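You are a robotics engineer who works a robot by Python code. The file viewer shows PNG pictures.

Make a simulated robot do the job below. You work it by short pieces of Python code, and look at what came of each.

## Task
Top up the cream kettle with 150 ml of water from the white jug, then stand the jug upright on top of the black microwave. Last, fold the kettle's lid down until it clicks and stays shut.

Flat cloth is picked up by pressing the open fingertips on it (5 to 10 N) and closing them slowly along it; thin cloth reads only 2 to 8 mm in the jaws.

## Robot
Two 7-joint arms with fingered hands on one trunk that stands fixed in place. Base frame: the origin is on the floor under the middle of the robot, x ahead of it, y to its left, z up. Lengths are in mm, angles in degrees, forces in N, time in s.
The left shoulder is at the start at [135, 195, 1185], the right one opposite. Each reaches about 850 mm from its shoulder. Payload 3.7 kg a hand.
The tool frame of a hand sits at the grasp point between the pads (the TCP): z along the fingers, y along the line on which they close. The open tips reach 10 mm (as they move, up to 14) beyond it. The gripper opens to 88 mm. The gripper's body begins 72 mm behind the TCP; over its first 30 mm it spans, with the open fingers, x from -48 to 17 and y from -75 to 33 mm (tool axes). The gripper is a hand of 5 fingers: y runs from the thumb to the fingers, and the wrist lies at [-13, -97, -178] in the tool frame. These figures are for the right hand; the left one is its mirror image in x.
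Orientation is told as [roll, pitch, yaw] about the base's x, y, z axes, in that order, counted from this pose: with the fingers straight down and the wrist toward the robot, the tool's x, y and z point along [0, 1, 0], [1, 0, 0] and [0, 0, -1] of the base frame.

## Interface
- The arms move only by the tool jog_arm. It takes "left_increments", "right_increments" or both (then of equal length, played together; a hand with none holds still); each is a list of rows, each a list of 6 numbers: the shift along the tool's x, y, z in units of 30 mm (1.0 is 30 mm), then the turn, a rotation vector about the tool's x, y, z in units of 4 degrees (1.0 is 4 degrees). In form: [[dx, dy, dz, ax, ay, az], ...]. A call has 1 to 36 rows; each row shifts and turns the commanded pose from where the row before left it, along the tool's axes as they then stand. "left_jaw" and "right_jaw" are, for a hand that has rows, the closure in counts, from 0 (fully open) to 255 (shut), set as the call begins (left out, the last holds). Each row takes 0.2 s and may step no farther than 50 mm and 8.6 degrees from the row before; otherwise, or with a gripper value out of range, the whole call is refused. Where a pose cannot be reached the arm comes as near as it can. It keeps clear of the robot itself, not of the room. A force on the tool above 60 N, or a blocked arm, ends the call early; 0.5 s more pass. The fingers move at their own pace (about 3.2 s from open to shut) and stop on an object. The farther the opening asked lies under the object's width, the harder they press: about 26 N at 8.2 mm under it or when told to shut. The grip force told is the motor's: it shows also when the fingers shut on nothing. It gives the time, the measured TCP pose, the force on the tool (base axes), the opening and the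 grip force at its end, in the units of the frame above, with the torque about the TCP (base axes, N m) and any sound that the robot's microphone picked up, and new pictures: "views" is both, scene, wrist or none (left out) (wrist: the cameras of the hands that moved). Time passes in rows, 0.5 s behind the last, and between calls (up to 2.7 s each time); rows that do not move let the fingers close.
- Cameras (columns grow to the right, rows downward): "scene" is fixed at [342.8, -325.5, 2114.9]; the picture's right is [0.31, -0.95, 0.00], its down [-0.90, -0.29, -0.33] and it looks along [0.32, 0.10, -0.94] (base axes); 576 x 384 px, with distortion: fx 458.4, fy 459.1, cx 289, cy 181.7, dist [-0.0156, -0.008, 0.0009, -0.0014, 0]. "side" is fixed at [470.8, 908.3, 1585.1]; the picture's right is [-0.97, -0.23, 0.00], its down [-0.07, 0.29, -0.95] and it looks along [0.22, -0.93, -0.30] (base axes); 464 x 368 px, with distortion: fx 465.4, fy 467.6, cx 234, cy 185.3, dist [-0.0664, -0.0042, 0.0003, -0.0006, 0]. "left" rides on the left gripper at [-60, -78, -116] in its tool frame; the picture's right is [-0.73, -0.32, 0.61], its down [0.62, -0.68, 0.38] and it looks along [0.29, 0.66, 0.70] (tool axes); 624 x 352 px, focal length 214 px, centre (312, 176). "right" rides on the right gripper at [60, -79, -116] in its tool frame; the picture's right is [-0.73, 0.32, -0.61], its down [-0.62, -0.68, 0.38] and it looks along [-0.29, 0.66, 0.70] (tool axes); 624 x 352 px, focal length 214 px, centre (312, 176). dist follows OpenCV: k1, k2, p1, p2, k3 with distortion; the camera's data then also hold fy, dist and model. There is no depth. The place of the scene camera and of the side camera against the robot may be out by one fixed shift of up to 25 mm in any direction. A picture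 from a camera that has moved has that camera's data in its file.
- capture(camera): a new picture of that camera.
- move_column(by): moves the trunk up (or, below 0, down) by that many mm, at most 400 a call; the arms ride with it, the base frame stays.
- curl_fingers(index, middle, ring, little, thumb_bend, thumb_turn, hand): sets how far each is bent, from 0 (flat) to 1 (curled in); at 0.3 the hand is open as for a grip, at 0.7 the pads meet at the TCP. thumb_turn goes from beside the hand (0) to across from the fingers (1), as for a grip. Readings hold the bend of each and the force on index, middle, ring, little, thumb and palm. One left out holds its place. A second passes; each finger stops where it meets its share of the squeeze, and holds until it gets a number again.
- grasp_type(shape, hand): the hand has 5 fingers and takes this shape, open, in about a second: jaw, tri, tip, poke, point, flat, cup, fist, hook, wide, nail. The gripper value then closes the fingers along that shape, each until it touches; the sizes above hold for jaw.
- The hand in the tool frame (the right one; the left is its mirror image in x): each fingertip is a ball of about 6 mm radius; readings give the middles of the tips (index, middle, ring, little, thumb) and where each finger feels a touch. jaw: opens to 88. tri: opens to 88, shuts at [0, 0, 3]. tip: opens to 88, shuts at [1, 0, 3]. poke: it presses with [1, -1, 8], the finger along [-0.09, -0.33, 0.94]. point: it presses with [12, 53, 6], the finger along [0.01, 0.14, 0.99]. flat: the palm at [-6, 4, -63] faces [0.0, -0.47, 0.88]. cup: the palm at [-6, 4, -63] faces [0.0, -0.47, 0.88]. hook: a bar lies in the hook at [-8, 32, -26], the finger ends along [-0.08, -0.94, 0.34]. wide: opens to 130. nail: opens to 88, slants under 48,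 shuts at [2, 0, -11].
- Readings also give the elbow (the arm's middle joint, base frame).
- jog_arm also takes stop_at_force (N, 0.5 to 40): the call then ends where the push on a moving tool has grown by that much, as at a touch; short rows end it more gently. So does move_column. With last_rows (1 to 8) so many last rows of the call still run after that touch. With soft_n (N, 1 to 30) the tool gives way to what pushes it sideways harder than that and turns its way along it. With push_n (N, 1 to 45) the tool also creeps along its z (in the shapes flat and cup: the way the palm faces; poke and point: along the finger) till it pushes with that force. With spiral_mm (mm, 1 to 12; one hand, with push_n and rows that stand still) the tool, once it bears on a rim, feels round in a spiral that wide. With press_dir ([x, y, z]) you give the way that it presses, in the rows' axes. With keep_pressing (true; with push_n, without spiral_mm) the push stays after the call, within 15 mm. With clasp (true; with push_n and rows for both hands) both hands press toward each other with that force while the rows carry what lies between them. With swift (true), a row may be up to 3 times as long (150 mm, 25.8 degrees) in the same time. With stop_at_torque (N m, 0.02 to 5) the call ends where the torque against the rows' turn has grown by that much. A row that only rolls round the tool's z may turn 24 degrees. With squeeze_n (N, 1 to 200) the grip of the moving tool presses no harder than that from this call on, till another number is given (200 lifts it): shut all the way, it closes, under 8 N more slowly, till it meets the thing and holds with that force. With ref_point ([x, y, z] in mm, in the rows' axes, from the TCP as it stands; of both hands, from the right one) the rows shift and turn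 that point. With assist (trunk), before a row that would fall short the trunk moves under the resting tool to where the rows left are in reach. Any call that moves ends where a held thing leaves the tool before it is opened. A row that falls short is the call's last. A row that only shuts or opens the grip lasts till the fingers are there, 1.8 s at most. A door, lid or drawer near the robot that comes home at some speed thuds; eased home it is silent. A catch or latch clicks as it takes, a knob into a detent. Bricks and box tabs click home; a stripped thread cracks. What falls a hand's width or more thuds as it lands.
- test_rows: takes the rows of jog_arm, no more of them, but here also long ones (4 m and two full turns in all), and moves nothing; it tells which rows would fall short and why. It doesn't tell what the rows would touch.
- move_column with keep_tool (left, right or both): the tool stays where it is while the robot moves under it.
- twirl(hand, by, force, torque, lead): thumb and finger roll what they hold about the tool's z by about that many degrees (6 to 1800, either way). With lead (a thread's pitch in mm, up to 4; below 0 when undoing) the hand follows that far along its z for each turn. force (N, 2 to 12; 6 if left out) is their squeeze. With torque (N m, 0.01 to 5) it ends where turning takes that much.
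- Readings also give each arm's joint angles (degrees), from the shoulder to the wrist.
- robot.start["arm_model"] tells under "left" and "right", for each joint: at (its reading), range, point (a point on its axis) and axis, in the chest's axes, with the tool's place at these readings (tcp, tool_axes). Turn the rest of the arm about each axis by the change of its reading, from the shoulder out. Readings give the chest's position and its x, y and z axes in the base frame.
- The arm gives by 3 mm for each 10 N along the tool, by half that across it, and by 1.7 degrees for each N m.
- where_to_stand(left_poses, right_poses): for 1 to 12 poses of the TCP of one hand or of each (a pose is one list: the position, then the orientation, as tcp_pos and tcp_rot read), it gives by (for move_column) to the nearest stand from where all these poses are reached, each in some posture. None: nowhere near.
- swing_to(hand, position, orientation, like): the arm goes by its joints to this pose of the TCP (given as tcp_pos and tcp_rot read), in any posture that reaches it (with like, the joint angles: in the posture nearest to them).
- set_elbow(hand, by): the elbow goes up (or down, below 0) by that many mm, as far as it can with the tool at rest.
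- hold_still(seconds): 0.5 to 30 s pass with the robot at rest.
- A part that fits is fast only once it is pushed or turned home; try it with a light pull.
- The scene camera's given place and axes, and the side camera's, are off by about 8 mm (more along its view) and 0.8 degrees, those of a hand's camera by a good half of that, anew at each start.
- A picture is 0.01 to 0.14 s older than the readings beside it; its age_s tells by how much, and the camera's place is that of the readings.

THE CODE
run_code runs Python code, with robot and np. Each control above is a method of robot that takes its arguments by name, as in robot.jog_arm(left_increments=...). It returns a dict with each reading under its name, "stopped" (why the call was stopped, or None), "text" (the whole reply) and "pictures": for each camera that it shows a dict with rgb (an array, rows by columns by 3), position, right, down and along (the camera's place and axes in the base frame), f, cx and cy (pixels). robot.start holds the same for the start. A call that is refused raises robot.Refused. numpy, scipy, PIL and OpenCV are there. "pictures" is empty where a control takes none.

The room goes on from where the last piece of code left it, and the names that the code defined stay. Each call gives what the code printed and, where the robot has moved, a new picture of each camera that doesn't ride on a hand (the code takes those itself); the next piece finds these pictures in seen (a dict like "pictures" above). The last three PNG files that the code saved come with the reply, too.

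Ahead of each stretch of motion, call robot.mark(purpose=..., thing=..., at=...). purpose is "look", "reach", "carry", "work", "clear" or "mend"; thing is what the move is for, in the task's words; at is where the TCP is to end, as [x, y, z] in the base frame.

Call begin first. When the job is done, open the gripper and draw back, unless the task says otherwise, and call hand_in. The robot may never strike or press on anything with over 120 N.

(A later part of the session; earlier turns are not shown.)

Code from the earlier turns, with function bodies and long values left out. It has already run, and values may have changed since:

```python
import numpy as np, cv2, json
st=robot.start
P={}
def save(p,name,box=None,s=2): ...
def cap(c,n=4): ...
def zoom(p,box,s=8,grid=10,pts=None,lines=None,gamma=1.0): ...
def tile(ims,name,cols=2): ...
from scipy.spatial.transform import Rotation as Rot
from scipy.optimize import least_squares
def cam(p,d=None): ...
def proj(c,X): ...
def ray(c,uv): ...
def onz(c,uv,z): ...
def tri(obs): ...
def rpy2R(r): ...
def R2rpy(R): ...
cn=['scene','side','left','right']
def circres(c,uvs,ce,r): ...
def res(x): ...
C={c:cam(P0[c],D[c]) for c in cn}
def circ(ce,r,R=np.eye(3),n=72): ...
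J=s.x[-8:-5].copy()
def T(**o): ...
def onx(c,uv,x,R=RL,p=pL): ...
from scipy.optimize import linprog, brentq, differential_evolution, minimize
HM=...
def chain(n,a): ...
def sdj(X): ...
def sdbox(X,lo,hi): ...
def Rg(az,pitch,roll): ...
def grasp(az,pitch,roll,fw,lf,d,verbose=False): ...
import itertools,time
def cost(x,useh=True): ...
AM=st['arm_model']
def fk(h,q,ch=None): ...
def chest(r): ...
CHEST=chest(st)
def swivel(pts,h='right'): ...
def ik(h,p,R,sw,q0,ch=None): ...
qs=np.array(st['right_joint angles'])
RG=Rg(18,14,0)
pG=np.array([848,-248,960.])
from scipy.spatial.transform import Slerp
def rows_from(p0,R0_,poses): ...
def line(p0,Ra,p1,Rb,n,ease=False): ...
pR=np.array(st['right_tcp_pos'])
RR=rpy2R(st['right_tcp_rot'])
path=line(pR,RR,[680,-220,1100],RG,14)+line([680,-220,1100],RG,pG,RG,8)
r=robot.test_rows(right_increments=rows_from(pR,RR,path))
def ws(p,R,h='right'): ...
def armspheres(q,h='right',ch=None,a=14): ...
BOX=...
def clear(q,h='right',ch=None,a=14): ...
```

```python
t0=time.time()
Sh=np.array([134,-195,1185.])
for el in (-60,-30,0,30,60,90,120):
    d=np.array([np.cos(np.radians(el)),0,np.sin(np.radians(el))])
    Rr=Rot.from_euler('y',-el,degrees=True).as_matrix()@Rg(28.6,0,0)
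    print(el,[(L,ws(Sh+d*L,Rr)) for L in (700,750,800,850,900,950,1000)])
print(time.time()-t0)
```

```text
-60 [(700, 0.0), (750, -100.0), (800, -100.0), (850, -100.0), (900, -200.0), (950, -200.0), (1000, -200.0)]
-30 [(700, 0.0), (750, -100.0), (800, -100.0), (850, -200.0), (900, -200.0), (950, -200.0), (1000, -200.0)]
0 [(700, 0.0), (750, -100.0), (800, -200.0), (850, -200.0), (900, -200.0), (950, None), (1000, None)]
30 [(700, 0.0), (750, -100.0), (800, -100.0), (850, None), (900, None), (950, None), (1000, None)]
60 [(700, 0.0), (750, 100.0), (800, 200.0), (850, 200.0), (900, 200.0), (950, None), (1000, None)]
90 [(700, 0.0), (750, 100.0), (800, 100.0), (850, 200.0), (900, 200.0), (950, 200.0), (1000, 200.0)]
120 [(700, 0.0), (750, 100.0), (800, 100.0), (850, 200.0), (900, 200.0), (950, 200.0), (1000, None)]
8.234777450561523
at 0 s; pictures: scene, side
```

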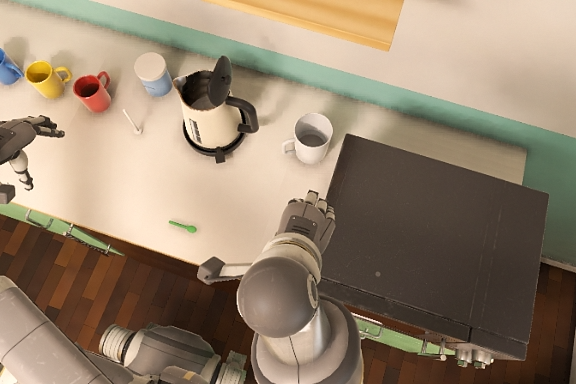

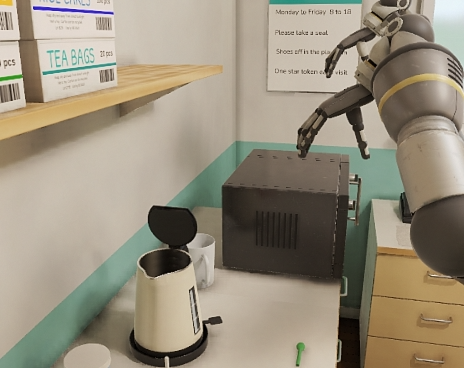

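```python
def pose(el,L,S=Sh):
    d=np.array([np.cos(np.radians(el)),0,np.sin(np.radians(el))])
    Rr=Rot.from_euler('y',-el,degrees=True).as_matrix()@Rg(28.6,0,0)
    return [float(v) for v in list(S+d*L)+list(R2rpy(Rr))]
for lev,extra,S in [(0,[],Sh),(100,[pose(110,760)],Sh+[-60,0,100]),(-100,[pose(-50,760)],Sh+[80,0,-100])]:
    B=[]
    for el in (-25,0,25,50,75):
        lo,hi=560,900
        for _ in range(7):
            m=(lo+hi)/2
            if robot.where_to_stand(right_poses=extra+[pose(el,m,S)])['by']==lev:lo=m
            else:hi=m
        B.append(pose(el,(lo+hi)/2,S)[:3])
    B=np.array(B)[:,[0,2]]
    f=least_squares(lambda x:np.linalg.norm(B-x[:2],axis=1)-x[2],[100,1200,700]);print(lev,f.x,f.fun)
```

```text
0 [ 138.41 1185.6   719.35] [ 0.27 -0.4  -0.24  0.72 -0.35]
100 [  53.39 1256.52  756.83] [-4.78 11.58 -7.87 -1.06  2.13]
-100 [ 339.41 1171.81  650.48] [ 19.6  -38.37  16.    14.64 -11.86]
at 0 s; pictures: scene, side
```

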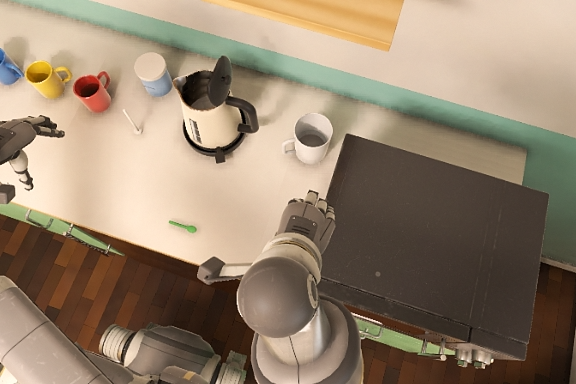

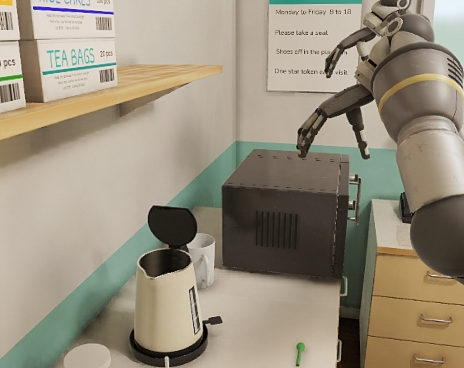

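```python
def chest_at(by):
    pit=16.6-by*.07
    return (Rot.from_euler('y',pit,degrees=True).as_matrix(),np.array([114.8-by*.5,0,1190.3+by]))
ch=chest_at(60)
BOX['mw']=([446,-783,898],[799,-325,1166]);BOX['mwh']=([400,-783,930],[446,-620,1150]);BOX['lefthand']=([300,50,1440],[550,420,1680])
qs2,e=ik('right',pR+[0,0,60],RR,64,qs,ch);print(qs2,e)
out=[]
for x,y,z,az,pt,sw in itertools.product([600,700],[-380,-300,-220],[1200,1320,1440],[-25,0],[15,35],[5]):
  for br,q0 in enumerate(([70,10,0,100,-30,-80,100],[70,10,0,100,150,80,-80])):
    tgt=np.array([x,y,z],float);q,e=ik('right',tgt,Rg(az,pt,0),sw,q0,ch)
    if e>1:continue
    dv=0;cm=999;p0=pR+[0,0,60];d=tgt-p0
    for u in np.linspace(.2,.9,8):
        qq=qs2+(q-qs2)*u;p=fk('right',qq,ch)[0][-1];tt=np.clip((p-p0)@d/(d@d),0,1);dv=max(dv,np.linalg.norm(p-p0-tt*d))
        cm=min(cm,min(clear(qq,ch=ch).values()))
    out.append((int(dv),cm,br,(x,y,z,az,pt,sw),q.round()))
for br in(0,1):
    for o in sorted([o for o in out if o[2]==br],key=lambda o:o[0]-2*min(o[1],50))[:10]:print(o)
```

```text
[ 158.86   45.72  -82.25   70.94  -83.63  114.92 -152.5 ] 0.00035169797160032596
(345, 64, 0, (700, -380, 1440, 0, 35, 5), array([  97.,   14.,   -3.,   78.,  -24., -104.,   79.]))
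(349, 59, 0, (700, -380, 1440, -25, 15, 5), array([ 90.,   6.,  -3.,  80., -54., -93., 102.]))
(361, 89, 0, (700, -380, 1440, -25, 35, 5), array([ 102.,    6.,   -4.,   64.,  -50., -106.,   94.]))
(370, 75, 0, (700, -300, 1440, 0, 35, 5), array([  97.,    4.,   -4.,   81.,  -33., -108.,   80.]))
(372, 70, 0, (600, -380, 1440, -25, 35, 5), array([  95.,    6.,   -0.,   91.,  -59., -115.,   74.]))
(340, 32, 0, (700, -380, 1320, -25, 35, 5), array([  82.,    7.,   -3.,   81.,  -51., -105.,   96.]))
(364, 44, 0, (700, -300, 1320, -25, 35, 5), array([  82.,   -2.,   -6.,   81.,  -58., -109.,   98.]))
(378, 63, 0, (600, -380, 1440, 0, 35, 5), array([  94.,    8.,    8.,  101.,  -37., -115.,   60.]))
(354, 38, 0, (700, -300, 1200, -25, 35, 5), array([  66.,   -1.,   -7.,   88.,  -56., -104.,  107.]))
(381, 94, 0, (700, -300, 1440, -25, 35, 5), array([ 102.,   -3.,   -4.,   63.,  -58., -109.,   96.]))
(247, 69, 1, (700, -300, 1320, -25, 35, 5), array([ 82.,  -2.,  -6.,  81., 122., 109., -82.]))
(250, 63, 1, (700, -220, 1200, -25, 35, 5), array([ 67.,  -9., -12.,  84., 118., 108., -69.]))
(254, 89, 1, (700, -380, 1440, -25, 35, 5), array([102.,   6.,  -4.,  64., 130., 106., -86.]))
(255, 63, 1, (700, -380, 1440, 0, 35, 5), array([  97.,   14.,   -3.,   78.,  156.,  104., -101.]))
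(259, 70, 1, (600, -380, 1440, -25, 35, 5), array([  94.,    6.,   -0.,   91.,  121.,  115., -106.]))
(259, 71, 1, (700, -220, 1320, 0, 35, 5), array([ 78.,  -5.,  -7.,  95., 138., 107., -94.]))
(260, 58, 1, (700, -380, 1440, -25, 15, 5), array([ 90.,   6.,  -3.,  80., 126.,  93., -78.]))
(236, 38, 1, (700, -300, 1200, -25, 35, 5), array([ 66.,  -1.,  -7.,  88., 124., 104., -73.]))
(260, 75, 1, (700, -220, 1320, -25, 35, 5), array([ 84., -11.,  -9.,  76., 116., 112., -78.]))
(261, 53, 1, (700, -300, 1320, -25, 15, 5), array([ 72.,  -2.,  -7.,  91., 117.,  94., -70.]))
at 0 s; pictures: none, as the robot has not moved
```

```python
def Rz(a):return Rot.from_euler('z',a,degrees=True).as_matrix()
gp=(16,10,6,-2,-7,74)
RG=Rg(*gp[:3]);pG=J+Rz(gp[0])@[gp[3],gp[4],-gp[5]]
def jug2tcp(Rj,rim):return rim+Rj@(pG-J),Rj@RG
def pourpose(beta,paz,tilt,lip):
    u=np.array([np.cos(np.radians(beta)),np.sin(np.radians(beta)),0]);ax=np.cross([0,0,1],u)
    Rj=Rz(paz-beta)@Rot.from_rotvec(ax*np.radians(tilt)).as_matrix()
    return jug2tcp(Rj,np.array(lip)-Rj@u*50)
keys=[('via',np.array([620,-250,1380.]),Rg(0,5,0)),('pre',np.array([770,-240,1080.]),Rg(5,12,3)),('pre2',np.array([815,-245,962.]),Rg(8,10,5)),('grasp',pG,RG),('lift',pG+[-20,10,180],RG),('mid',np.array([690,-60,1200.]),RG),
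('p30',*pourpose(300,-55,30,[790,75,1200])),('p65',*pourpose(300,-55,65,[822,57,1160])),('p82',*pourpose(300,-55,82,[822,57,1150])),('mid',np.array([680,-60,1260.]),RG),('place',*jug2tcp(Rz(-25),np.array([600,-440,1295.])))]
for q in ([70,10,0,100,-30,-80,100],[70,10,0,100,150,80,-80]):
    for n,p,R in keys:
        q,e=ik('right',p,R,20 if n!='place' else 45,q,ch);print(n,p.round(),q.round(),round(e,1),fk('right',q,ch)[0][3].round(),{k:v for k,v in clear(q,ch=ch,a=6).items() if v<80})
    print()
```

```text
via [ 620. -250. 1380.] [  70.   11.  -15.  121.  -34. -103.  104.] 0.0 [ 396. -249. 1093.] {'a_mw': 38}
pre [ 770. -240. 1080.] [ 46.  11. -19.  87. -43. -62. 135.] 0.0 [ 312. -248.  989.] {'a_mw': 53, 'a_counter': 62, 'h_mw': 18}
pre2 [ 815. -245.  962.] [ 49.   8. -20.  58. -64. -43. 163.] 0.0 [ 323. -229.  996.] {'a_mw': 55, 'a_counter': 10, 'h_mw': 12, 'h_counter': 28}
grasp [ 850. -247.  953.] [ 55.   7. -16.  44. -75. -28. 172.] 1.4 [ 350. -225. 1021.] {'a_mw': 46, 'a_counter': 15, 'h_mw': 17, 'h_counter': 21}
lift [ 830. -237. 1133.] [ 56.  12. -17.  77. -32. -47. 126.] 0.0 [ 352. -253. 1029.] {'a_mw': 33, 'h_mw': 19}
mid [ 690.  -60. 1200.] [ 51.   0. -33. 107. -44. -81. 120.] 0.0 [ 332. -179. 1002.] {}
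p30 [ 744.  134. 1158.] [ 69. -21. -37.  68. -28. -83. 148.] 0.0 [ 371.  -61. 1096.] {}
p65 [ 770.  125. 1168.] [ 80. -17. -28.  59.   5. -85. 159.] 0.0 [ 405.  -84. 1150.] {}
p82 [ 774.  120. 1183.] [ 85. -14. -25.  54.  22. -86. 164.] 0.0 [ 417. -102. 1174.] {}
mid [ 680.  -60. 1260.] [ 58.  -2. -31. 109. -41. -87. 113.] 0.0 [ 358. -166. 1030.] {}
place [ 597. -447. 1221.] [ 34.  48.  -4. 123. -17. -86. 130.] 0.0 [ 217. -440. 1048.] {'a_mw': 1, 'h_mw': 19}

via [ 620. -250. 1380.] [ 70.  11. -15. 121. 146. 103. -76.] 0.0 [ 396. -249. 1093.] {'a_mw': 38}
pre [ 770. -240. 1080.] [ 46.  11. -19.  87. 137.  62. -45.] 0.0 [ 312. -248.  989.] {'a_mw': 53, 'a_counter': 62, 'h_mw': 18}
pre2 [ 815. -245.  962.] [ 49.   8. -20.  58. 116.  43. -17.] 0.0 [ 323. -229.  996.] {'a_mw': 55, 'a_counter': 10, 'h_mw': 12, 'h_counter': 28}
grasp [ 850. -247.  953.] [ 55.   7. -18.  43. 105.  29.  -6.] 0.0 [ 351. -228. 1024.] {'a_mw': 43, 'a_counter': 15, 'h_mw': 17, 'h_counter': 20}
lift [ 830. -237. 1133.] [ 56.  12. -17.  77. 148.  47. -54.] 0.0 [ 352. -253. 1029.] {'a_mw': 33, 'h_mw': 19}
mid [ 690.  -60. 1200.] [ 51.   0. -33. 107. 137.  81. -60.] 0.0 [ 332. -179. 1002.] {}
p30 [ 744.  134. 1158.] [ 69. -21. -37.  68. 152.  83. -32.] 0.0 [ 371.  -61. 1096.] {}
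p65 [ 770.  125. 1168.] [ 71. -23. -20.  66. 164.  83. -26.] 36.1 [ 376.  -55. 1111.] {}
p82 [ 774.  120. 1183.] [ 69. -23. -18.  70. 164.  84. -18.] 80.8 [ 373.  -56. 1104.] {}
mid [ 680.  -60. 1260.] [ 58.  -2. -31. 109. 139.  87. -67.] 0.0 [ 358. -166. 1030.] {}
place [ 597. -447. 1221.] [ 34.  48.  -3. 123. 163.  86. -50.] 0.0 [ 217. -440. 1048.] {'a_mw': 1, 'h_mw': 19}
at 0 s; pictures: none, as the robot has not moved
```

```python
for by in (0,30,50):
    ch=chest_at(by);print('by',by)
    for pt in (10,15):
        for sw in (0,15,30):
            q,e=ik('right',pG,Rg(16,pt,6),sw,[50,10,-15,60,-40,-40,130],ch);c=clear(q,ch=ch,a=6)
            q2,e=ik('right',pG+[-35,3,8],Rg(8,pt,6),sw,q,ch);c2=clear(q2,ch=ch,a=6)
            print(' ',pt,sw,q.round(),c['a_mw'],c['a_counter'],'|',q2[4:].round(),c2['a_mw'],c2['a_counter'])
RG=Rg(16,14,6);ch=chest_at(40)
for beta in (280,295,307):
    for paz in (-70,-55,-40):
        s_=''
        for sw in (5,20):
            q,e=ik('right',*pourpose(beta,paz,83,[822,57,1150]),sw,[85,-14,-25,54,22,-86,160],ch);s_+=str(q.round())+' %.0f '%e
        print(beta,paz,s_)
```

```text
by 0
  10 0 [ 51.   0.   1.  68. -53. -27. 131.] 59 -33 | [-60. -39. 135.] 81 -37
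  10 15 [ 52.   8. -12.  68. -50. -34. 142.] 40 -29 | [-54. -47. 143.] 56 -35
  10 30 [ 54.  16. -25.  68. -46. -40. 151.] 13 -19 | [-48. -54. 151.] 25 -25
  15 0 [ 52.   0.   0.  69. -46. -32. 121.] 60 -26 | [-54. -43. 126.] 83 -32
  15 15 [ 52.   8. -12.  69. -43. -38. 132.] 41 -22 | [-48. -51. 135.] 57 -29
  15 30 [ 55.  16. -25.  69. -38. -44. 142.] 13 -11 | [-42. -58. 143.] 25 -17
by 30
  10 0 [ 52.   0.   0.  57. -68. -23. 147.] 59 -9 | [-68. -35. 146.] 81 -16
  10 15 [ 52.   7. -13.  57. -61. -30. 154.] 44 -7 | [-60. -43. 152.] 60 -13
  10 30 [ 55.  14. -27.  57. -55. -36. 162.] 21 0 | [-53. -51. 158.] 32 -5
  15 0 [ 52.   0.   0.  59. -56. -27. 133.] 60 -1 | [-60. -39. 135.] 83 -8
  15 15 [ 53.   7. -13.  59. -51. -33. 142.] 44 1 | [-53. -47. 142.] 60 -5
  15 30 [ 55.  14. -27.  59. -45. -39. 150.] 21 8 | [-46. -53. 150.] 31 3
by 50
  10 0 [ 53.   0.   0.  48. -82. -21. 163.] 59 6 | [-75. -34. 154.] 81 -2
  10 15 [ 54.   6. -13.  48. -72. -28. 166.] 47 7 | [-66. -41. 159.] 63 0
  10 30 [ 56.  12. -28.  48. -62. -34. 171.] 28 12 | [-57. -48. 164.] 37 7
  15 0 [ 53.   0.   0.  51. -67. -24. 144.] 60 14 | [-66. -37. 142.] 83 6
  15 15 [ 54.   6. -13.  51. -59. -30. 151.] 47 16 | [-58. -44. 148.] 63 8
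  15 30 [ 56.  12. -27.  51. -52. -36. 158.] 27 22 | [-50. -51. 155.] 37 16
280 -70 [ 74. -21. -17.  66.   1. -72. 168.] 0 [ 76. -17. -23.  66.   6. -71. 172.] 0 
280 -55 [ 73. -16. -15.  71.  19. -75. 152.] 0 [ 76.  -8. -27.  71.  28. -72. 161.] 0 
280 -40 [ 74. -11. -12.  70.  35. -80. 137.] 0 [ 77.  -3. -24.  70.  46. -74. 144.] 0 
295 -70 [ 85. -23. -13.  53.   3. -84. 170.] 0 [ 86. -21. -18.  53.   7. -83. 172.] 1 
295 -55 [ 82. -19. -12.  60.  15. -88. 155.] 0 [ 85. -12. -25.  60.  27. -86. 162.] 0 
295 -40 [ 83. -14. -11.  61.  27. -93. 141.] 0 [ 85.  -7. -23.  61.  40. -88. 147.] 0 
307 -70 [100. -23. -15.  31.  11. -86. 172.] 2 [100. -23. -15.  30.  12. -86. 172.] 2 
307 -55 [ 93. -21.  -9.  44.  12. -94. 156.] 0 [ 94. -16. -23.  44.  26. -92. 161.] 0 
307 -40 [ 91. -17.  -9.  48.  21. -99. 141.] 0 [ 93. -12. -22.  48.  35. -96. 147.] 0
at 0 s; pictures: none, as the robot has not moved
```

```python
def sph_lines(c,S):
    L=[]
    for p,r in S:
        d=p-c['t'];d/=np.linalg.norm(d);a=np.cross(d,[0.1,0.2,1]);a/=np.linalg.norm(a)
        L.append(proj(c,circ(p,r,np.array([a,np.cross(d,a),d]).T)))
    return L
A,Hh=armspheres(np.array(st['left_joint angles']),'left',a=0);A2,H2=armspheres(qs,'right',a=0)
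tile([zoom(P['side'],(280,0,464,300),3,20,lines=sph_lines(C['side'],A)),zoom(P['scene'],(180,170,400,384),4,20,lines=sph_lines(C['scene'],A2[:9]+H2[:4]))],'a.png')
for az in (12,18,24):
  for pt in (12,17,22):
    for d in (52,60):
        r=differential_evolution(cost,[(az,az+.01),(pt,pt+.01),(0,8),(-20,25),(-25,15),(d,d+.01)],maxiter=25,popsize=8,seed=0,polish=False)
        R=Rg(*r.x[:3]);print(r.x,{k:round(float(v),1) for k,v in grasp(*r.x).items()},(J-[0,0,d]+R@[-13,-97,-178]).round())
```

```text
[12.   12.01  7.07 -7.45 -7.63 52.01] {'a1': 19.7, 'a2': 19.6, 'hc': 4.3, 'pc': 14.5, 'op': 6.2, 'mc': 9.4, 'tz': -54.4, 'iz': -39.8} [ 657. -179.  988.]
[12.01 12.    7.58 -7.18 -7.61 60.  ] {'a1': 19.4, 'a2': 19.4, 'hc': 4.4, 'pc': 14.5, 'op': 6.3, 'mc': 9.7, 'tz': -62.9, 'iz': -47.3} [ 657. -179.  979.]
[12.01 17.    7.8  -8.39 -9.38 52.01] {'a1': 20.9, 'a2': 20.9, 'hc': 5.3, 'pc': 13.0, 'op': 5.1, 'mc': 7.3, 'tz': -53.3, 'iz': -39.5} [ 659. -177. 1002.]
[12.   17.    7.59 -7.96 -8.17 60.01] {'a1': 20.4, 'a2': 20.3, 'hc': 4.4, 'pc': 12.6, 'op': 6.1, 'mc': 8.4, 'tz': -61.1, 'iz': -47.4} [ 659. -177.  994.]
[ 12.01  22.     7.78  -9.63 -10.24  52.01] {'a1': 22.1, 'a2': 21.9, 'hc': 5.5, 'pc': 11.3, 'op': 4.9, 'mc': 5.5, 'tz': -51.5, 'iz': -40.9} [ 662. -174. 1016.]
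[ 12.    22.01   7.64  -9.29 -10.23  60.  ] {'a1': 21.8, 'a2': 21.5, 'hc': 5.5, 'pc': 11.3, 'op': 4.9, 'mc': 5.8, 'tz': -59.4, 'iz': -49.0} [ 662. -174. 1009.]
[18.   12.    7.35 -7.58 -9.32 52.  ] {'a1': 19.5, 'a2': 19.5, 'hc': 4.6, 'pc': 15.1, 'op': 4.9, 'mc': 7.2, 'tz': -54.7, 'iz': -40.7} [ 651. -200.  987.]
[18.01 12.    6.71 -4.98 -9.33 60.  ] {'a1': 19.6, 'a2': 19.4, 'hc': 5.8, 'pc': 12.9, 'op': 3.6, 'mc': 8.9, 'tz': -61.1, 'iz': -48.4} [ 651. -200.  980.]
[18.   17.    6.96 -8.65 -9.36 52.  ] {'a1': 20.9, 'a2': 20.7, 'hc': 4.3, 'pc': 13.4, 'op': 5.3, 'mc': 6.1, 'tz': -52.4, 'iz': -41.1} [ 653. -197. 1003.]
[18.   17.01  7.88 -8.04 -8.23 60.  ] {'a1': 20.5, 'a2': 20.4, 'hc': 3.3, 'pc': 12.6, 'op': 6.1, 'mc': 7.3, 'tz': -61.4, 'iz': -47.2} [ 653. -197.  993.]
[ 18.01  22.     7.99  -9.4  -10.03  52.  ] {'a1': 22.2, 'a2': 22.0, 'hc': 4.6, 'pc': 11.0, 'op': 4.9, 'mc': 5.1, 'tz': -51.7, 'iz': -39.2} [ 657. -194. 1016.]
[18.01 22.    6.15 -9.96 -8.94 60.  ] {'a1': 22.6, 'a2': 22.1, 'hc': 3.0, 'pc': 11.8, 'op': 6.2, 'mc': 5.7, 'tz': -58.0, 'iz': -49.9} [ 657. -195. 1011.]
[24.   12.01  7.35 -7.56 -9.27 52.01] {'a1': 19.5, 'a2': 19.5, 'hc': 4.1, 'pc': 15.0, 'op': 4.9, 'mc': 5.0, 'tz': -54.7, 'iz': -40.7} [ 648. -221.  987.]
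[24.01 12.    5.99 -4.79 -9.17 60.01] {'a1': 19.5, 'a2': 19.1, 'hc': 4.3, 'pc': 12.8, 'op': 3.6, 'mc': 7.1, 'tz': -60.4, 'iz': -49.0} [ 648. -221.  981.]
[24.01 17.    5.49 -6.26 -9.15 52.  ] {'a1': 21.3, 'a2': 20.8, 'hc': 3.9, 'pc': 11.3, 'op': 3.9, 'mc': 6.0, 'tz': -49.7, 'iz': -41.3} [ 650. -219. 1006.]
[24.01 17.    6.2  -6.45 -9.02 60.  ] {'a1': 21.3, 'a2': 20.8, 'hc': 3.9, 'pc': 11.6, 'op': 4.4, 'mc': 5.9, 'tz': -58.4, 'iz': -48.7} [ 650. -218.  996.]
[24.   22.01  5.33 -8.04 -9.07 52.01] {'a1': 23.3, 'a2': 22.6, 'hc': 3.5, 'pc': 9.9, 'op': 4.6, 'mc': 5.3, 'tz': -47.4, 'iz': -41.3} [ 654. -216. 1021.]
[24.01 22.    7.75 -6.59 -9.99 60.  ] {'a1': 23.2, 'a2': 23.1, 'hc': 4.7, 'pc': 8.6, 'op': 3.5, 'mc': 5.3, 'tz': -57.9, 'iz': -42.0} [ 653. -214. 1008.]
at 0 s; pictures: a.png
```

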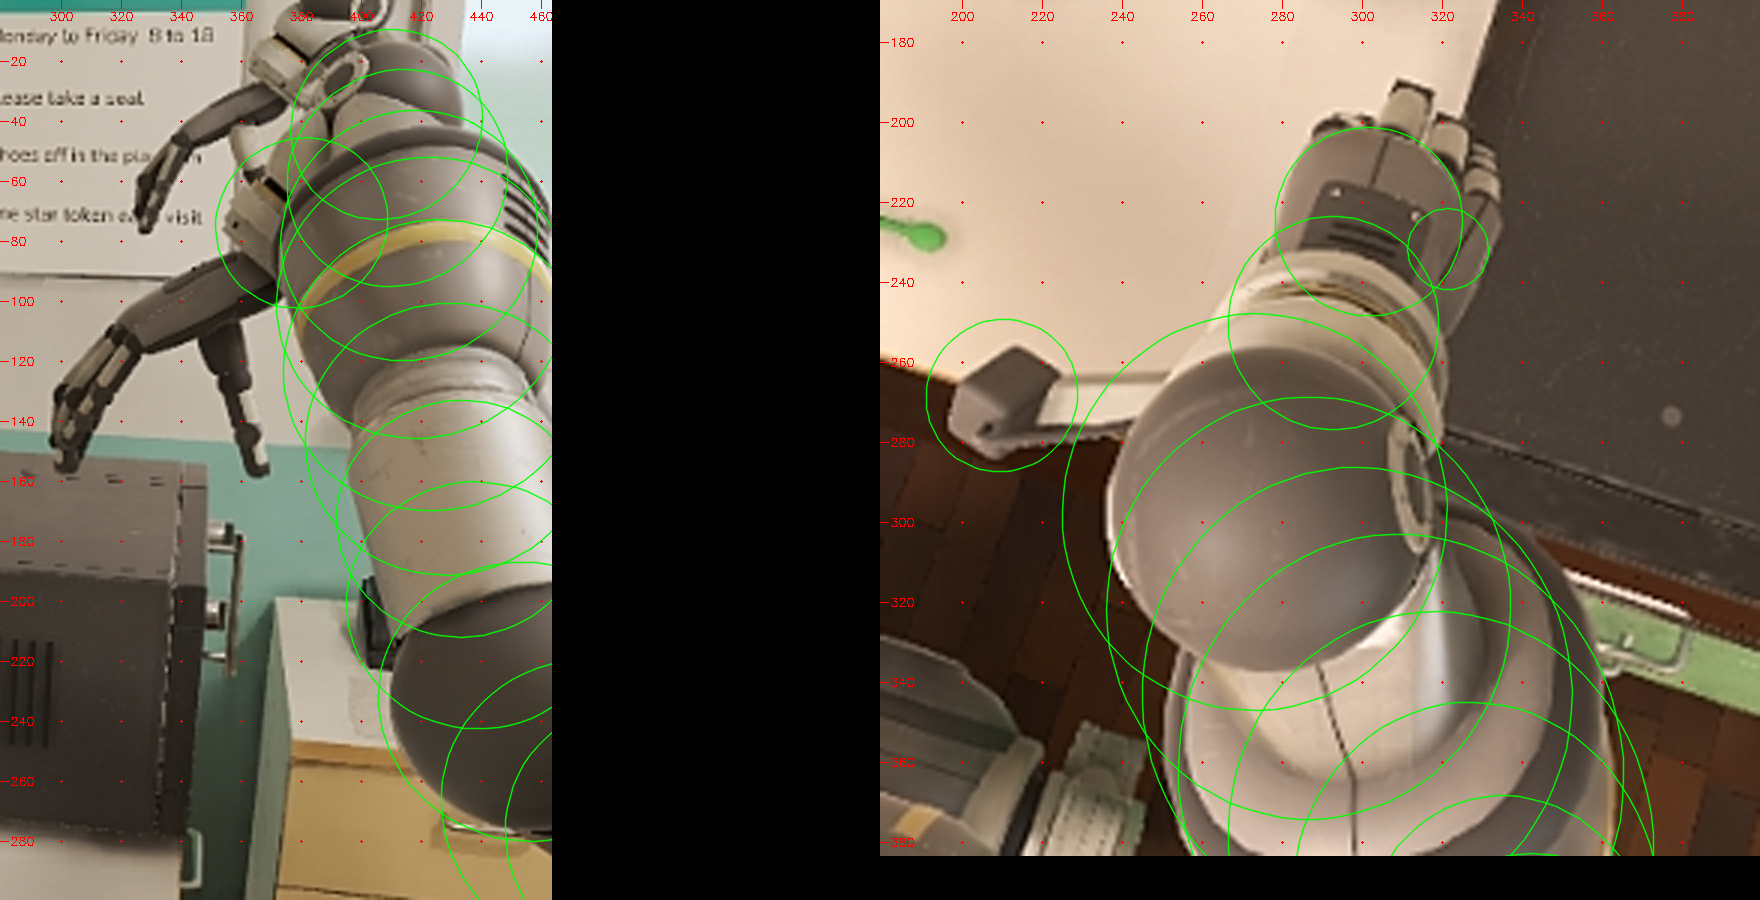

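```python
LOG=[]
def rep(r,h='right',full=False):
    global last,CHEST
    last=r;LOG.append({k:v for k,v in r.items() if k!='pictures'});CHEST=chest(r)
    if full:print(r['text'])
    else:
        std={'text','pictures','chest axes'}
        print({k:v for k,v in r.items() if k not in std and not k.startswith('left' if h=='right' else 'right')})
    q=np.array(r[h+'_joint angles']);pts,R=fk(h,q)
    print('swivel',round(swivel(pts,h),1),'fk err',pts[-1]-r[h+'_tcp_pos'],{k:v for k,v in clear(q,h).items() if v<80})
robot.mark(purpose='reach',thing='white jug',at=[846,-249,972])
r=robot.move_column(by=55);rep(r)
r=robot.grasp_type(shape='wide',hand='right');rep(r,full=True)
P1={c:cap(c,3) for c in ['right','side','left']}
tile([zoom(P1['right'],(150,60,500,352),3,20),zoom(P1['side'],(300,0,420,110),6)],'a.png')
```

```text
{'stopped': None, 'time_s': 1.3, 'right_tcp_pos': [470.8, -297.4, 1536.8], 'right_tcp_rot': [0.2, 0.1, -0.2], 'right_force': [0.3, 0.4, -0.5], 'right_wrist_torque': [0.0, 0.05, 0.01], 'right_gripper_width': 87.7, 'right_grip_force': 0.1, 'right_shape': 'jaw', 'right_bend': [0.3, 0.3, 0.3, 0.3, 0.3, 0.97], 'right_finger forces': [0.1, 0.0, 0.0, 0.1, 0.1, 0.0], 'right_fingertips': [[5.6, 48.5, 1.9], [-9.0, 49.5, 2.4], [-22.4, 50.3, -0.4], [-35.9, 47.6, -16.0], [0.5, -50.4, 0.4]], 'right_joint angles': [152.6, 44.4, -79.9, 68.7, -86.0, 114.9, -153.5], 'right_elbow': [240.8, -406.8, 1453.3], 'trunk travel left (down, up)': [-260.0, 155.0], 'chest position': [74.5, -0.0, 1242.2]}
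swivel 63.3 fk err [-1.54 -0.36 -0.72] {}
time_s: 2.2
left_tcp_pos: [482.7, 139.5, 1450.5]
left_tcp_rot: [0.0, 0.1, 0.0]
left_force: [0.8, 0.3, -0.5]
left_wrist_torque: [0.02, 0.0, 0.01]
left_gripper_width: 87.7
left_grip_force: 0.1
left_shape: jaw
left_bend: [0.3, 0.3, 0.3, 0.3, 0.3, 0.97]
left_finger forces: [0.0, 0.1, 0.1, 0.0, 0.0, 0.0]
left_fingertips: [[-5.2, 49.6, 2.0], [9.2, 50.1, 3.3], [22.5, 50.3, -0.3], [35.3, 47.9, -16.5], [0.1, -49.7, 0.4]]
left_joint angles: [133.3, 35.6, -63.6, 92.2, 89.2, -115.2, 56.1]
left_elbow: [320.7, 364.0, 1416.7]
right_tcp_pos: [467.3, -298.6, 1539.2]
right_tcp_rot: [0.2, -0.2, 0.0]
right_force: [0.7, 0.1, 0.6]
right_wrist_torque: [0.0, -0.01, 0.01]
right_gripper_width: 128.0
right_grip_force: 0.1
right_shape: wide
right_bend: [0.15, 0.17, 0.14, 0.05, 0.0, 1.0]
right_finger forces: [0.0, 0.1, 0.0, 0.0, 0.0, 0.0]
right_fingertips: [[4.9, 67.7, -10.3], [-8.6, 68.9, -9.9], [-23.1, 69.6, -13.2], [-37.8, 61.7, -27.7], [-2.0, -70.1, -11.5]]
right_joint angles: [152.8, 44.4, -79.9, 68.7, -86.0, 114.9, -153.5]
right_elbow: [240.3, -406.3, 1455.5]
trunk travel left (down, up): [-260.0, 155.0]
chest position: [73.3, -0.5, 1243.0]
chest axes: [[0.9892, 0.0, -0.1463], [0.0, 1.0, 0.0], [0.1463, 0.0, 0.9892]]
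swivel 63.0 fk err [-1.09  0.38  0.02] {}
at 2 s; pictures: scene, side
```

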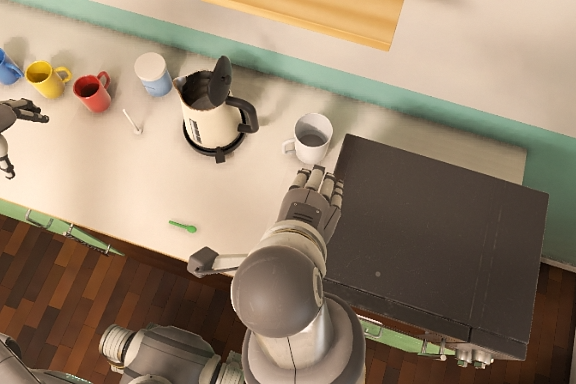

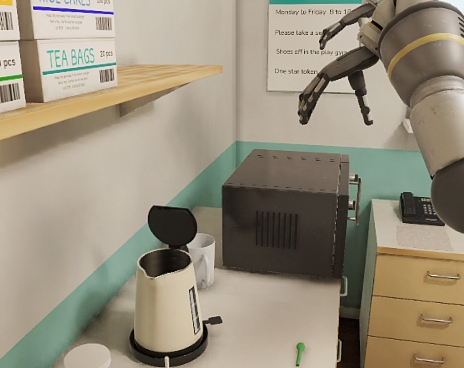

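```python
tile([zoom(P1['right'],(150,60,500,352),3,20)],'a.png',1)
tile([zoom(P1['side'],(290,0,420,110),8,gamma=.7)],'b.png',1)
for n in HM:print(n,chain(n,14)[0][-1],chain(n,15)[0][-1])
BOX['lefthand']=([300,50,1435],[550,420,1680])
for pt in (15,18):
  for sw in (0,15,30):
    gp=(15,pt,7,-7,-8,54);RG=Rg(*gp[:3]);pG=J+Rz(gp[0])@[gp[3],gp[4],-gp[5]]
    q,e=ik('right',pG,RG,sw,[50,10,-15,60,-40,-40,130]);c=clear(q,a=6);print(pt,sw,q.round(),round(e),c['a_mw'],c['a_counter'])
for beta in (280,295):
    for paz in (-55,-40):
        s_=''
        for sw in (5,20):
            q,e=ik('right',*pourpose(beta,paz,83,[822,57,1150]),sw,[85,-14,-25,54,22,-86,160]);s_+=str(q.round())+' %.0f '%e
        print(beta,paz,s_)
qs=np.array(last['right_joint angles']);p0=np.array(last['right_tcp_pos'])
for tgt,Rt in[([650,-280,1350.],Rg(0,12,0)),([690,-280,1300.],Rg(0,15,0))]:
    tgt=np.array(tgt);q,e=ik('right',tgt,Rt,8,[70,10,0,100,-30,-80,100]);print(q,e)
    for u in np.linspace(0,1,11):
        qq=qs+(q-qs)*u;p=fk('right',qq)[0][-1];d=tgt-p0;tt=np.clip((p-p0)@d/(d@d),0,1)
        print('  ',round(u,1),p,int(np.linalg.norm(p-p0-tt*d)),{k:v for k,v in clear(qq).items() if v<100})
```

```text
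index [ 5.   64.35 -4.23] [ 5.   65.39 -4.8 ]
middle [-9.   66.29 -2.05] [-9.   67.42 -2.56]
ring [-23.    65.48  -5.74] [-23.    66.54  -6.29]
little [-36.    59.1  -24.54] [-36.    59.8  -25.24]
thumb [  0.   -70.88  -8.45] [  0.   -72.28  -9.28]
15 0 [ 52.   0.   0.  48. -69. -25. 146.] 0 61 32
15 15 [ 52.   6. -14.  48. -60. -31. 151.] 0 49 34
15 30 [ 54.  11. -28.  48. -52. -36. 158.] 0 30 39
18 0 [ 52.   0.  -0.  49. -62. -28. 137.] 0 62 37
18 15 [ 53.   6. -14.  49. -55. -33. 144.] 0 50 39
18 30 [ 55.  12. -28.  49. -47. -38. 151.] 0 30 45
280 -55 [ 72. -13. -12.  61.  24. -73. 144.] 0 [ 74.  -7. -25.  61.  35. -69. 151.] 0 
280 -40 [ 75. -10. -10.  55.  40. -77. 127.] 0 [ 77.  -3. -23.  55.  51. -72. 132.] 0 
295 -55 [ 82. -16. -10.  48.  19. -84. 147.] 0 [ 84. -11. -23.  48.  32. -81. 153.] 0 
295 -40 [ 85. -13.  -8.  43.  30. -87. 130.] 0 [ 86.  -8. -22.  43.  44. -84. 135.] 0 
[ 64.8    4.88  -5.84 113.02 -34.47 -95.18  95.21] 5.222800198704744e-07
   0.0 [ 466.21 -298.22 1539.22] 1 {}
   0.1 [ 522.81 -174.65 1551.45] 130 {}
   0.2 [ 532.21  -60.04 1580.68] 248 {}
   0.3 [ 510.41   13.44 1626.89] 326 {'h_lefthand': 30}
   0.4 [ 486.83   29.11 1678.38] 356 {'h_lefthand': -24}
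   0.5 [ 486.29   -7.15 1714.33] 340 {'a_lefthand': 98, 'h_lefthand': -8}
   0.6 [ 515.59  -73.41 1715.25] 289 {'a_mw': 64, 'h_lefthand': 54}
   0.7 [ 563.86 -145.47 1672.68] 224 {'a_mw': 29}
   0.8 [ 612.67 -207.36 1590.48] 164 {'a_mw': 21}
   0.9 [ 645.42 -252.74 1478.98] 92 {'a_mw': 42}
   1.0 [ 650. -280. 1350.] 0 {'a_mw': 62}
[ 60.92   4.84  -6.16 106.27 -34.56 -89.08  99.81] 1.139069716607434e-06
   0.0 [ 466.21 -298.22 1539.22] 1 {}
   0.1 [ 525.79 -178.24 1548.4 ] 128 {}
   0.2 [ 542.19  -67.32 1574.42] 242 {}
   0.3 [ 531.01    4.35 1617.23] 319 {'h_lefthand': 51}
   0.4 [ 519.5    21.16 1664.59] 347 {'h_lefthand': -3}
   0.5 [ 529.52  -11.46 1695.29] 332 {'a_mw': 93, 'h_lefthand': -9}
   0.6 [ 565.61  -73.17 1690.12] 288 {'a_mw': 52, 'h_lefthand': 51}
   0.7 [ 616.21 -141.67 1641.25] 236 {'a_mw': 19}
   0.8 [ 663.59 -202.35 1552.95] 177 {'a_mw': 23}
   0.9 [ 692.13 -249.23 1435.35] 100 {'a_mw': 44}
   1.0 [ 690. -280. 1300.] 0 {'a_mw': 61, 'h_mw': 99}
at 2 s; pictures: a.png, b.png
```

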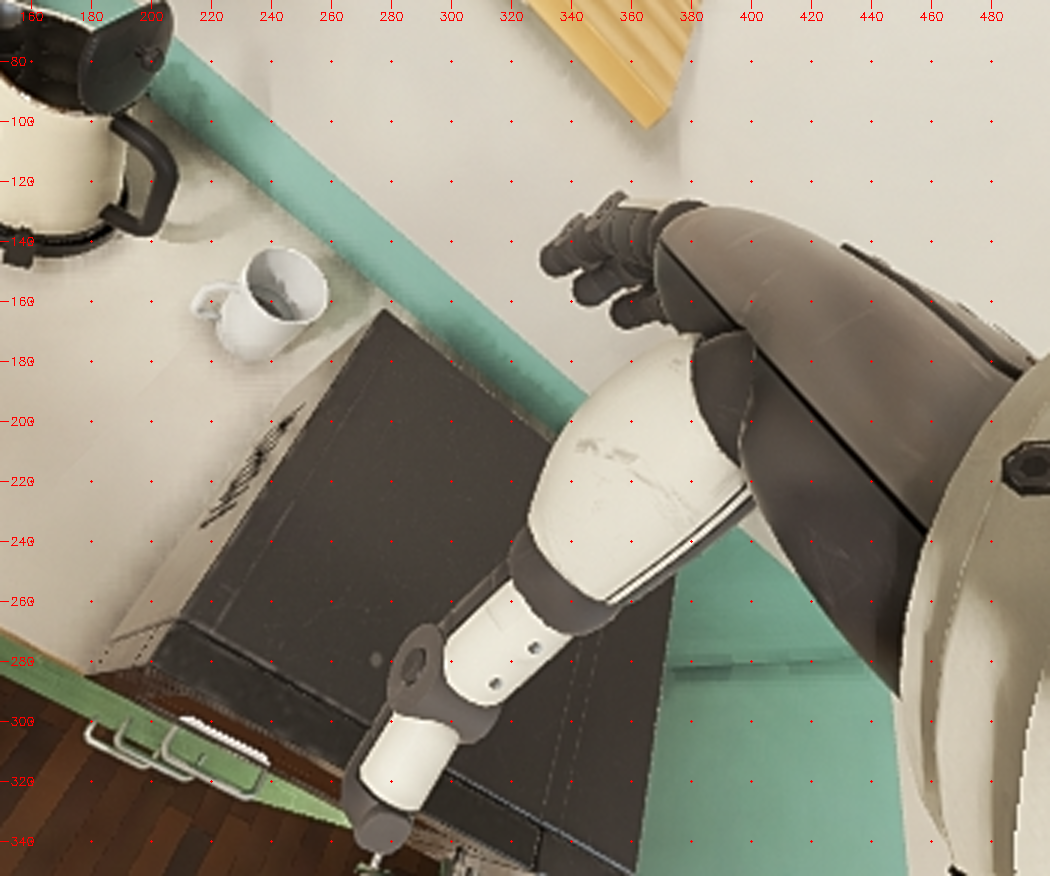

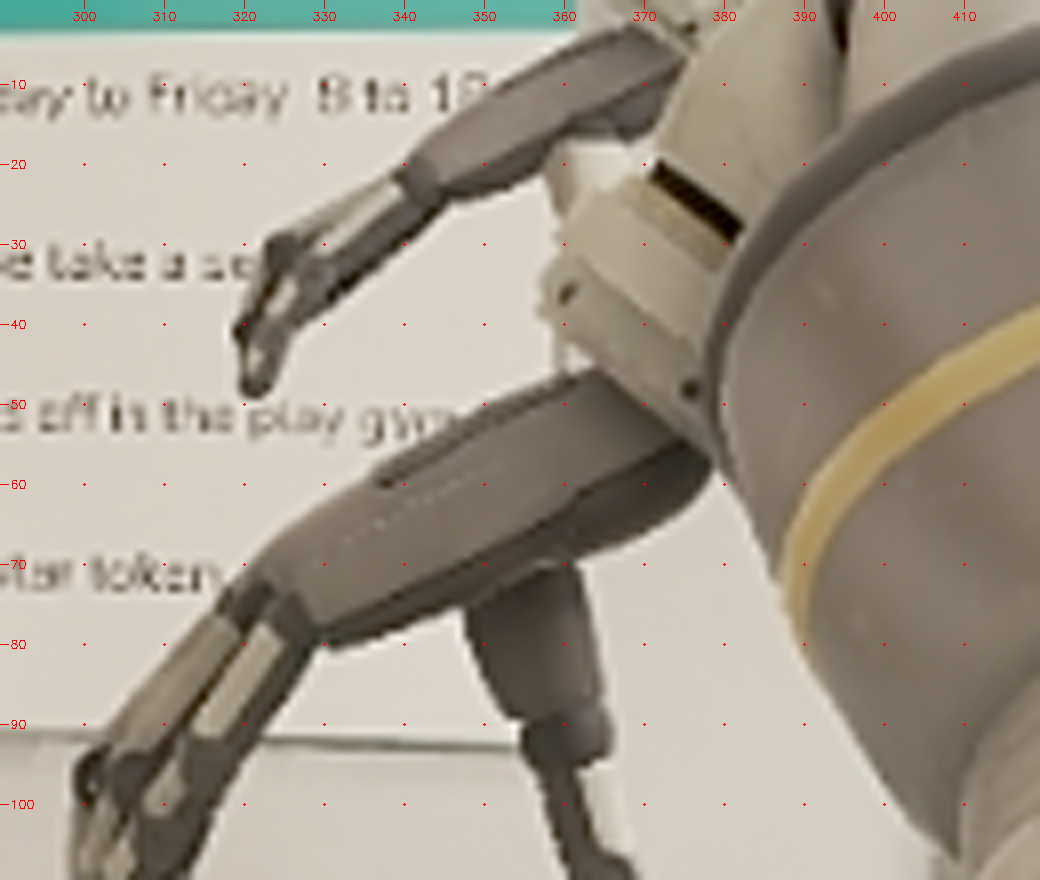

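```python
tgt=np.array([660,-265,1350.]);Rt=Rg(0,14,0)
q,e=ik('right',tgt,Rt,3,[70,10,0,100,-30,-80,100]);print(q,e)
fl=lambda v:[float(x) for x in v]
try:
    r=robot.swing_to(hand='right',position=fl(tgt),orientation=fl(R2rpy(Rt)),like=fl(q));rep(r)
    P2={c:cap(c,3) for c in cn}
    save(P2['right'],'r.png');save(P2['left'],'l.png')
except robot.Refused as ex: print(ex)
```

```text
[ 66.13  -1.    -4.   109.98 -39.21 -93.49  91.65] 3.8131724593878115e-13
{'stopped': None, 'time_s': 9.1, 'right_tcp_pos': [659.3, -264.7, 1350.3], 'right_tcp_rot': [75.8, 0.0, -89.8], 'right_force': [-0.2, 0.0, -0.4], 'right_wrist_torque': [0.0, 0.03, -0.03], 'right_gripper_width': 129.5, 'right_grip_force': 0.1, 'right_shape': 'wide', 'right_bend': [0.13, 0.15, 0.12, 0.0, 0.0, 1.0], 'right_finger forces': [0.1, 0.0, 0.1, 0.1, 0.0, 0.0], 'right_fingertips': [[5.0, 70.0, -12.1], [-8.9, 71.6, -10.8], [-23.7, 70.7, -14.2], [-38.6, 65.2, -31.7], [-0.4, -70.9, -12.9]], 'right_joint angles': [129.5, 47.5, -104.9, 110.0, 33.7, -97.8, 171.7], 'right_elbow': [305.2, -423.0, 1363.8], 'trunk travel left (down, up)': [-260.0, 155.0], 'chest position': [72.7, -0.0, 1244.8]}
swivel 101.3 fk err [ 0.74 -0.84 -0.24] {}
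at 9 s; pictures: scene, side, r.png, l.png
```

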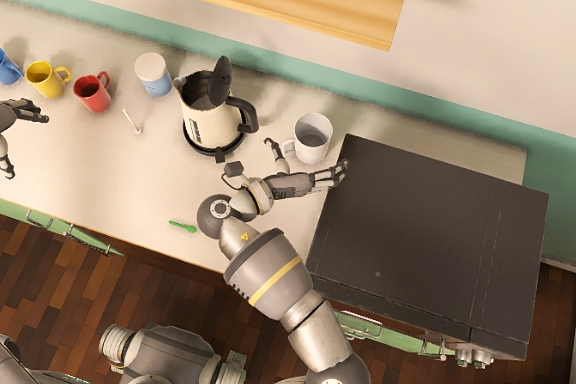

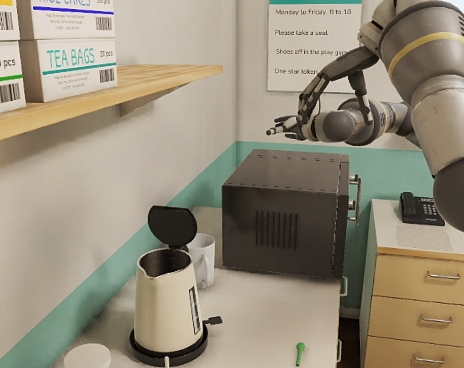

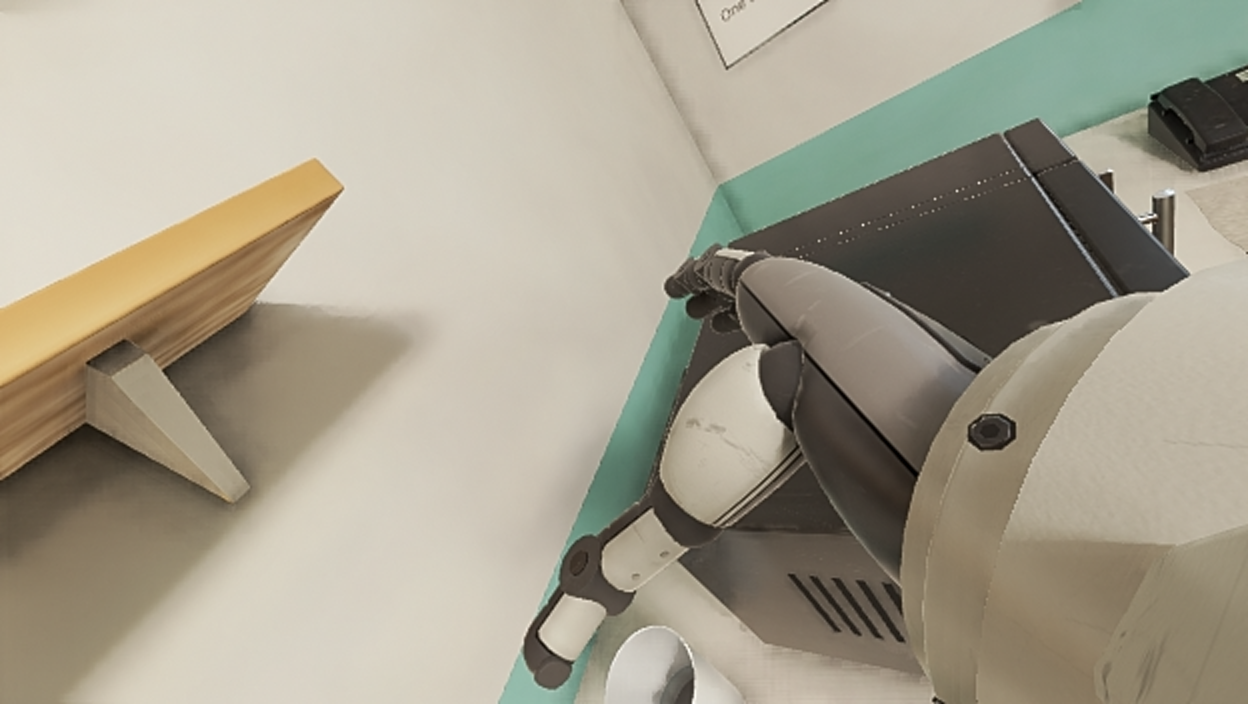

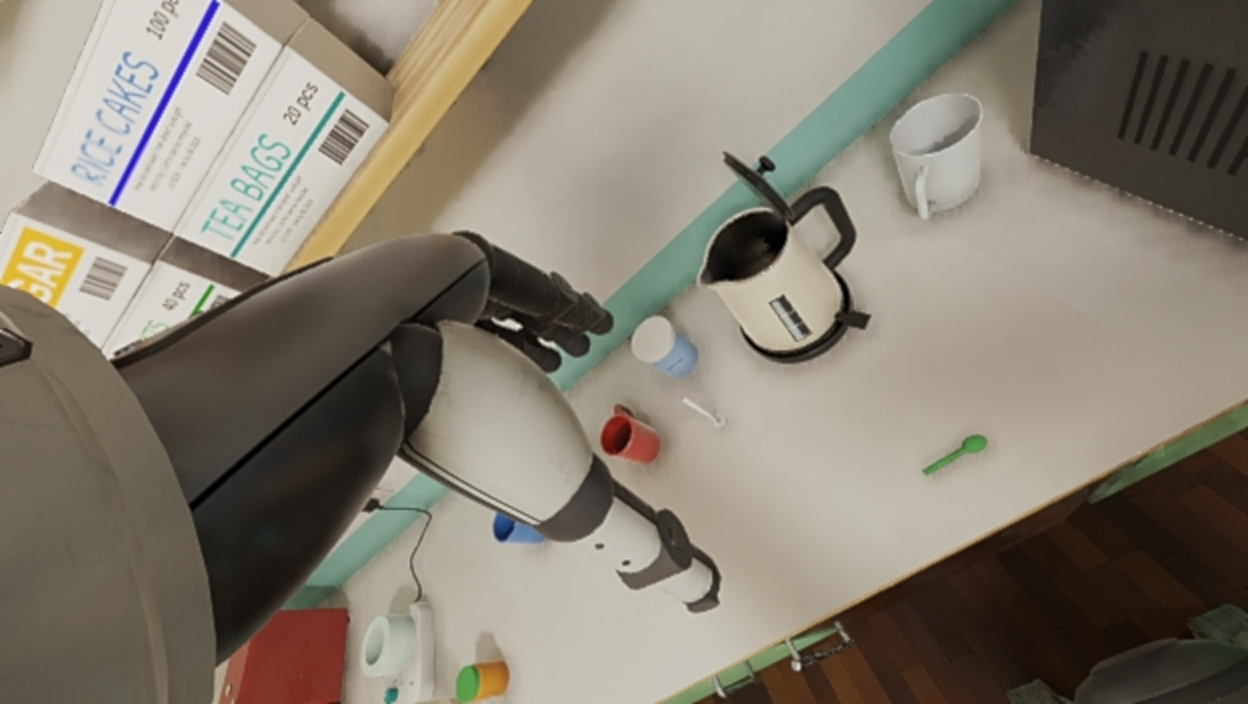

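```python
def cur(h='right'):return np.array(last[h+'_tcp_pos']),rpy2R(last[h+'_tcp_rot'])
R2=last
p0,Ra=cur();q=np.array(last['right_joint angles']);ok=True
for sw in (100,80,60,50,40,30,20,10,5,0):
    q,e=ik('right',p0,Ra,sw,q);c=clear(q);print(sw,q.round(),fk('right',q)[0][3].round(),c['a_mw'],c['a_counter']);ok&=c['a_mw']>15
    if sw==5:ze=fk('right',q)[0][3][2]
if ok:
    r=robot.set_elbow(hand='right',by=float(ze-last['right_elbow'][2]));rep(r)
```

```text
100 [ 128.   48. -103.  110.   33.  -99.  171.] [ 309. -422. 1358.] 153 416
80 [ 105.   47.  -73.  110.   19. -106.  155.] [ 337. -420. 1279.] 100 342
60 [  86.   39.  -48.  110.    3. -109.  138.] [ 362. -389. 1203.] 26 264
50 [  79.   34.  -38.  110.   -5. -109.  129.] [ 372. -364. 1171.] -1 230
40 [  74.   27.  -29.  110.  -13. -108.  120.] [ 380. -333. 1142.] -15 200
30 [  70.   20.  -21.  110.  -21. -105.  112.] [ 386. -298. 1119.] -4 177
20 [  68.   12.  -15.  110.  -28. -102.  104.] [ 389. -259. 1102.] 28 159
10 [ 66.   5.  -8. 110. -35. -97.  96.] [ 390. -217. 1092.] 67 149
5 [ 66.   1.  -5. 110. -38. -95.  93.] [ 390. -196. 1089.] 85 147
0 [ 66.  -3.  -2. 110. -41. -92.  90.] [ 388. -175. 1088.] 100 146
at 9 s; pictures: none, as the robot has not moved
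```

```python
qn=np.array(last['right_joint angles'])
for p,az,pt in [((660,-180,1300),0,14),((660,-180,1250),0,14),((660,-140,1250),0,14),((720,-160,1250),0,14),((700,-200,1280),-15,20),((700,-180,1250),-15,25),((730,-180,1200),-15,30),((740,-190,1200),-20,35),((690,-150,1180),-10,25)]:
    q=qn;o=[]
    for sw in (100,80,60,50,40,30,20,10):
        q,e=ik('right',np.array(p,float),Rg(az,pt,0),sw,q);c=clear(q);o.append((c['a_mw'],int(q[5]),int(q[6])))
    print(p,az,pt,o)
```

```text
(660, -180, 1300) 0 14 [(106, -111, 171), (55, -114, 161), (-17, -114, 138), (-4, -113, 132), (23, -110, 123), (54, -106, 116), (90, -101, 109), (130, -95, 102)]
(660, -180, 1250) 0 14 [(56, -113, 171), (21, -114, 163), (-13, -113, 145), (0, -111, 136), (25, -107, 128), (58, -103, 120), (95, -98, 113), (135, -92, 107)]
(660, -140, 1250) 0 14 [(51, -114, 171), (50, -114, 171), (49, -114, 171), (43, -114, 170), (48, -110, 128), (80, -105, 121), (117, -99, 115), (157, -93, 109)]
(720, -160, 1250) 0 14 [(58, -104, 171), (18, -106, 163), (-9, -105, 147), (12, -103, 139), (39, -100, 132), (68, -96, 125), (101, -91, 119), (136, -86, 114)]
(700, -200, 1280) -15 20 [(102, -114, 171), (101, -114, 171), (100, -114, 171), (99, -114, 171), (99, -114, 171), (98, -114, 171), (98, -114, 171), (95, -114, 171)]
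(700, -180, 1250) -15 25 [(94, -114, 171), (93, -114, 171), (92, -114, 171), (92, -114, 171), (91, -114, 171), (90, -114, 171), (90, -114, 171), (89, -114, 171)]
(730, -180, 1200) -15 30 [(73, -111, 171), (35, -114, 163), (28, -114, 161), (23, -114, 159), (57, -113, 132), (82, -110, 126), (111, -105, 121), (141, -100, 116)]
(740, -190, 1200) -20 35 [(93, -110, 170), (56, -114, 162), (52, -114, 161), (50, -114, 160), (47, -114, 159), (44, -114, 158), (39, -114, 156), (139, -104, 118)]
(690, -150, 1180) -10 25 [(31, -114, 171), (30, -114, 171), (29, -114, 171), (28, -114, 171), (28, -114, 171), (27, -114, 171), (27, -114, 171), (26, -114, 171)]
at 9 s; pictures: none, as the robot has not moved
```

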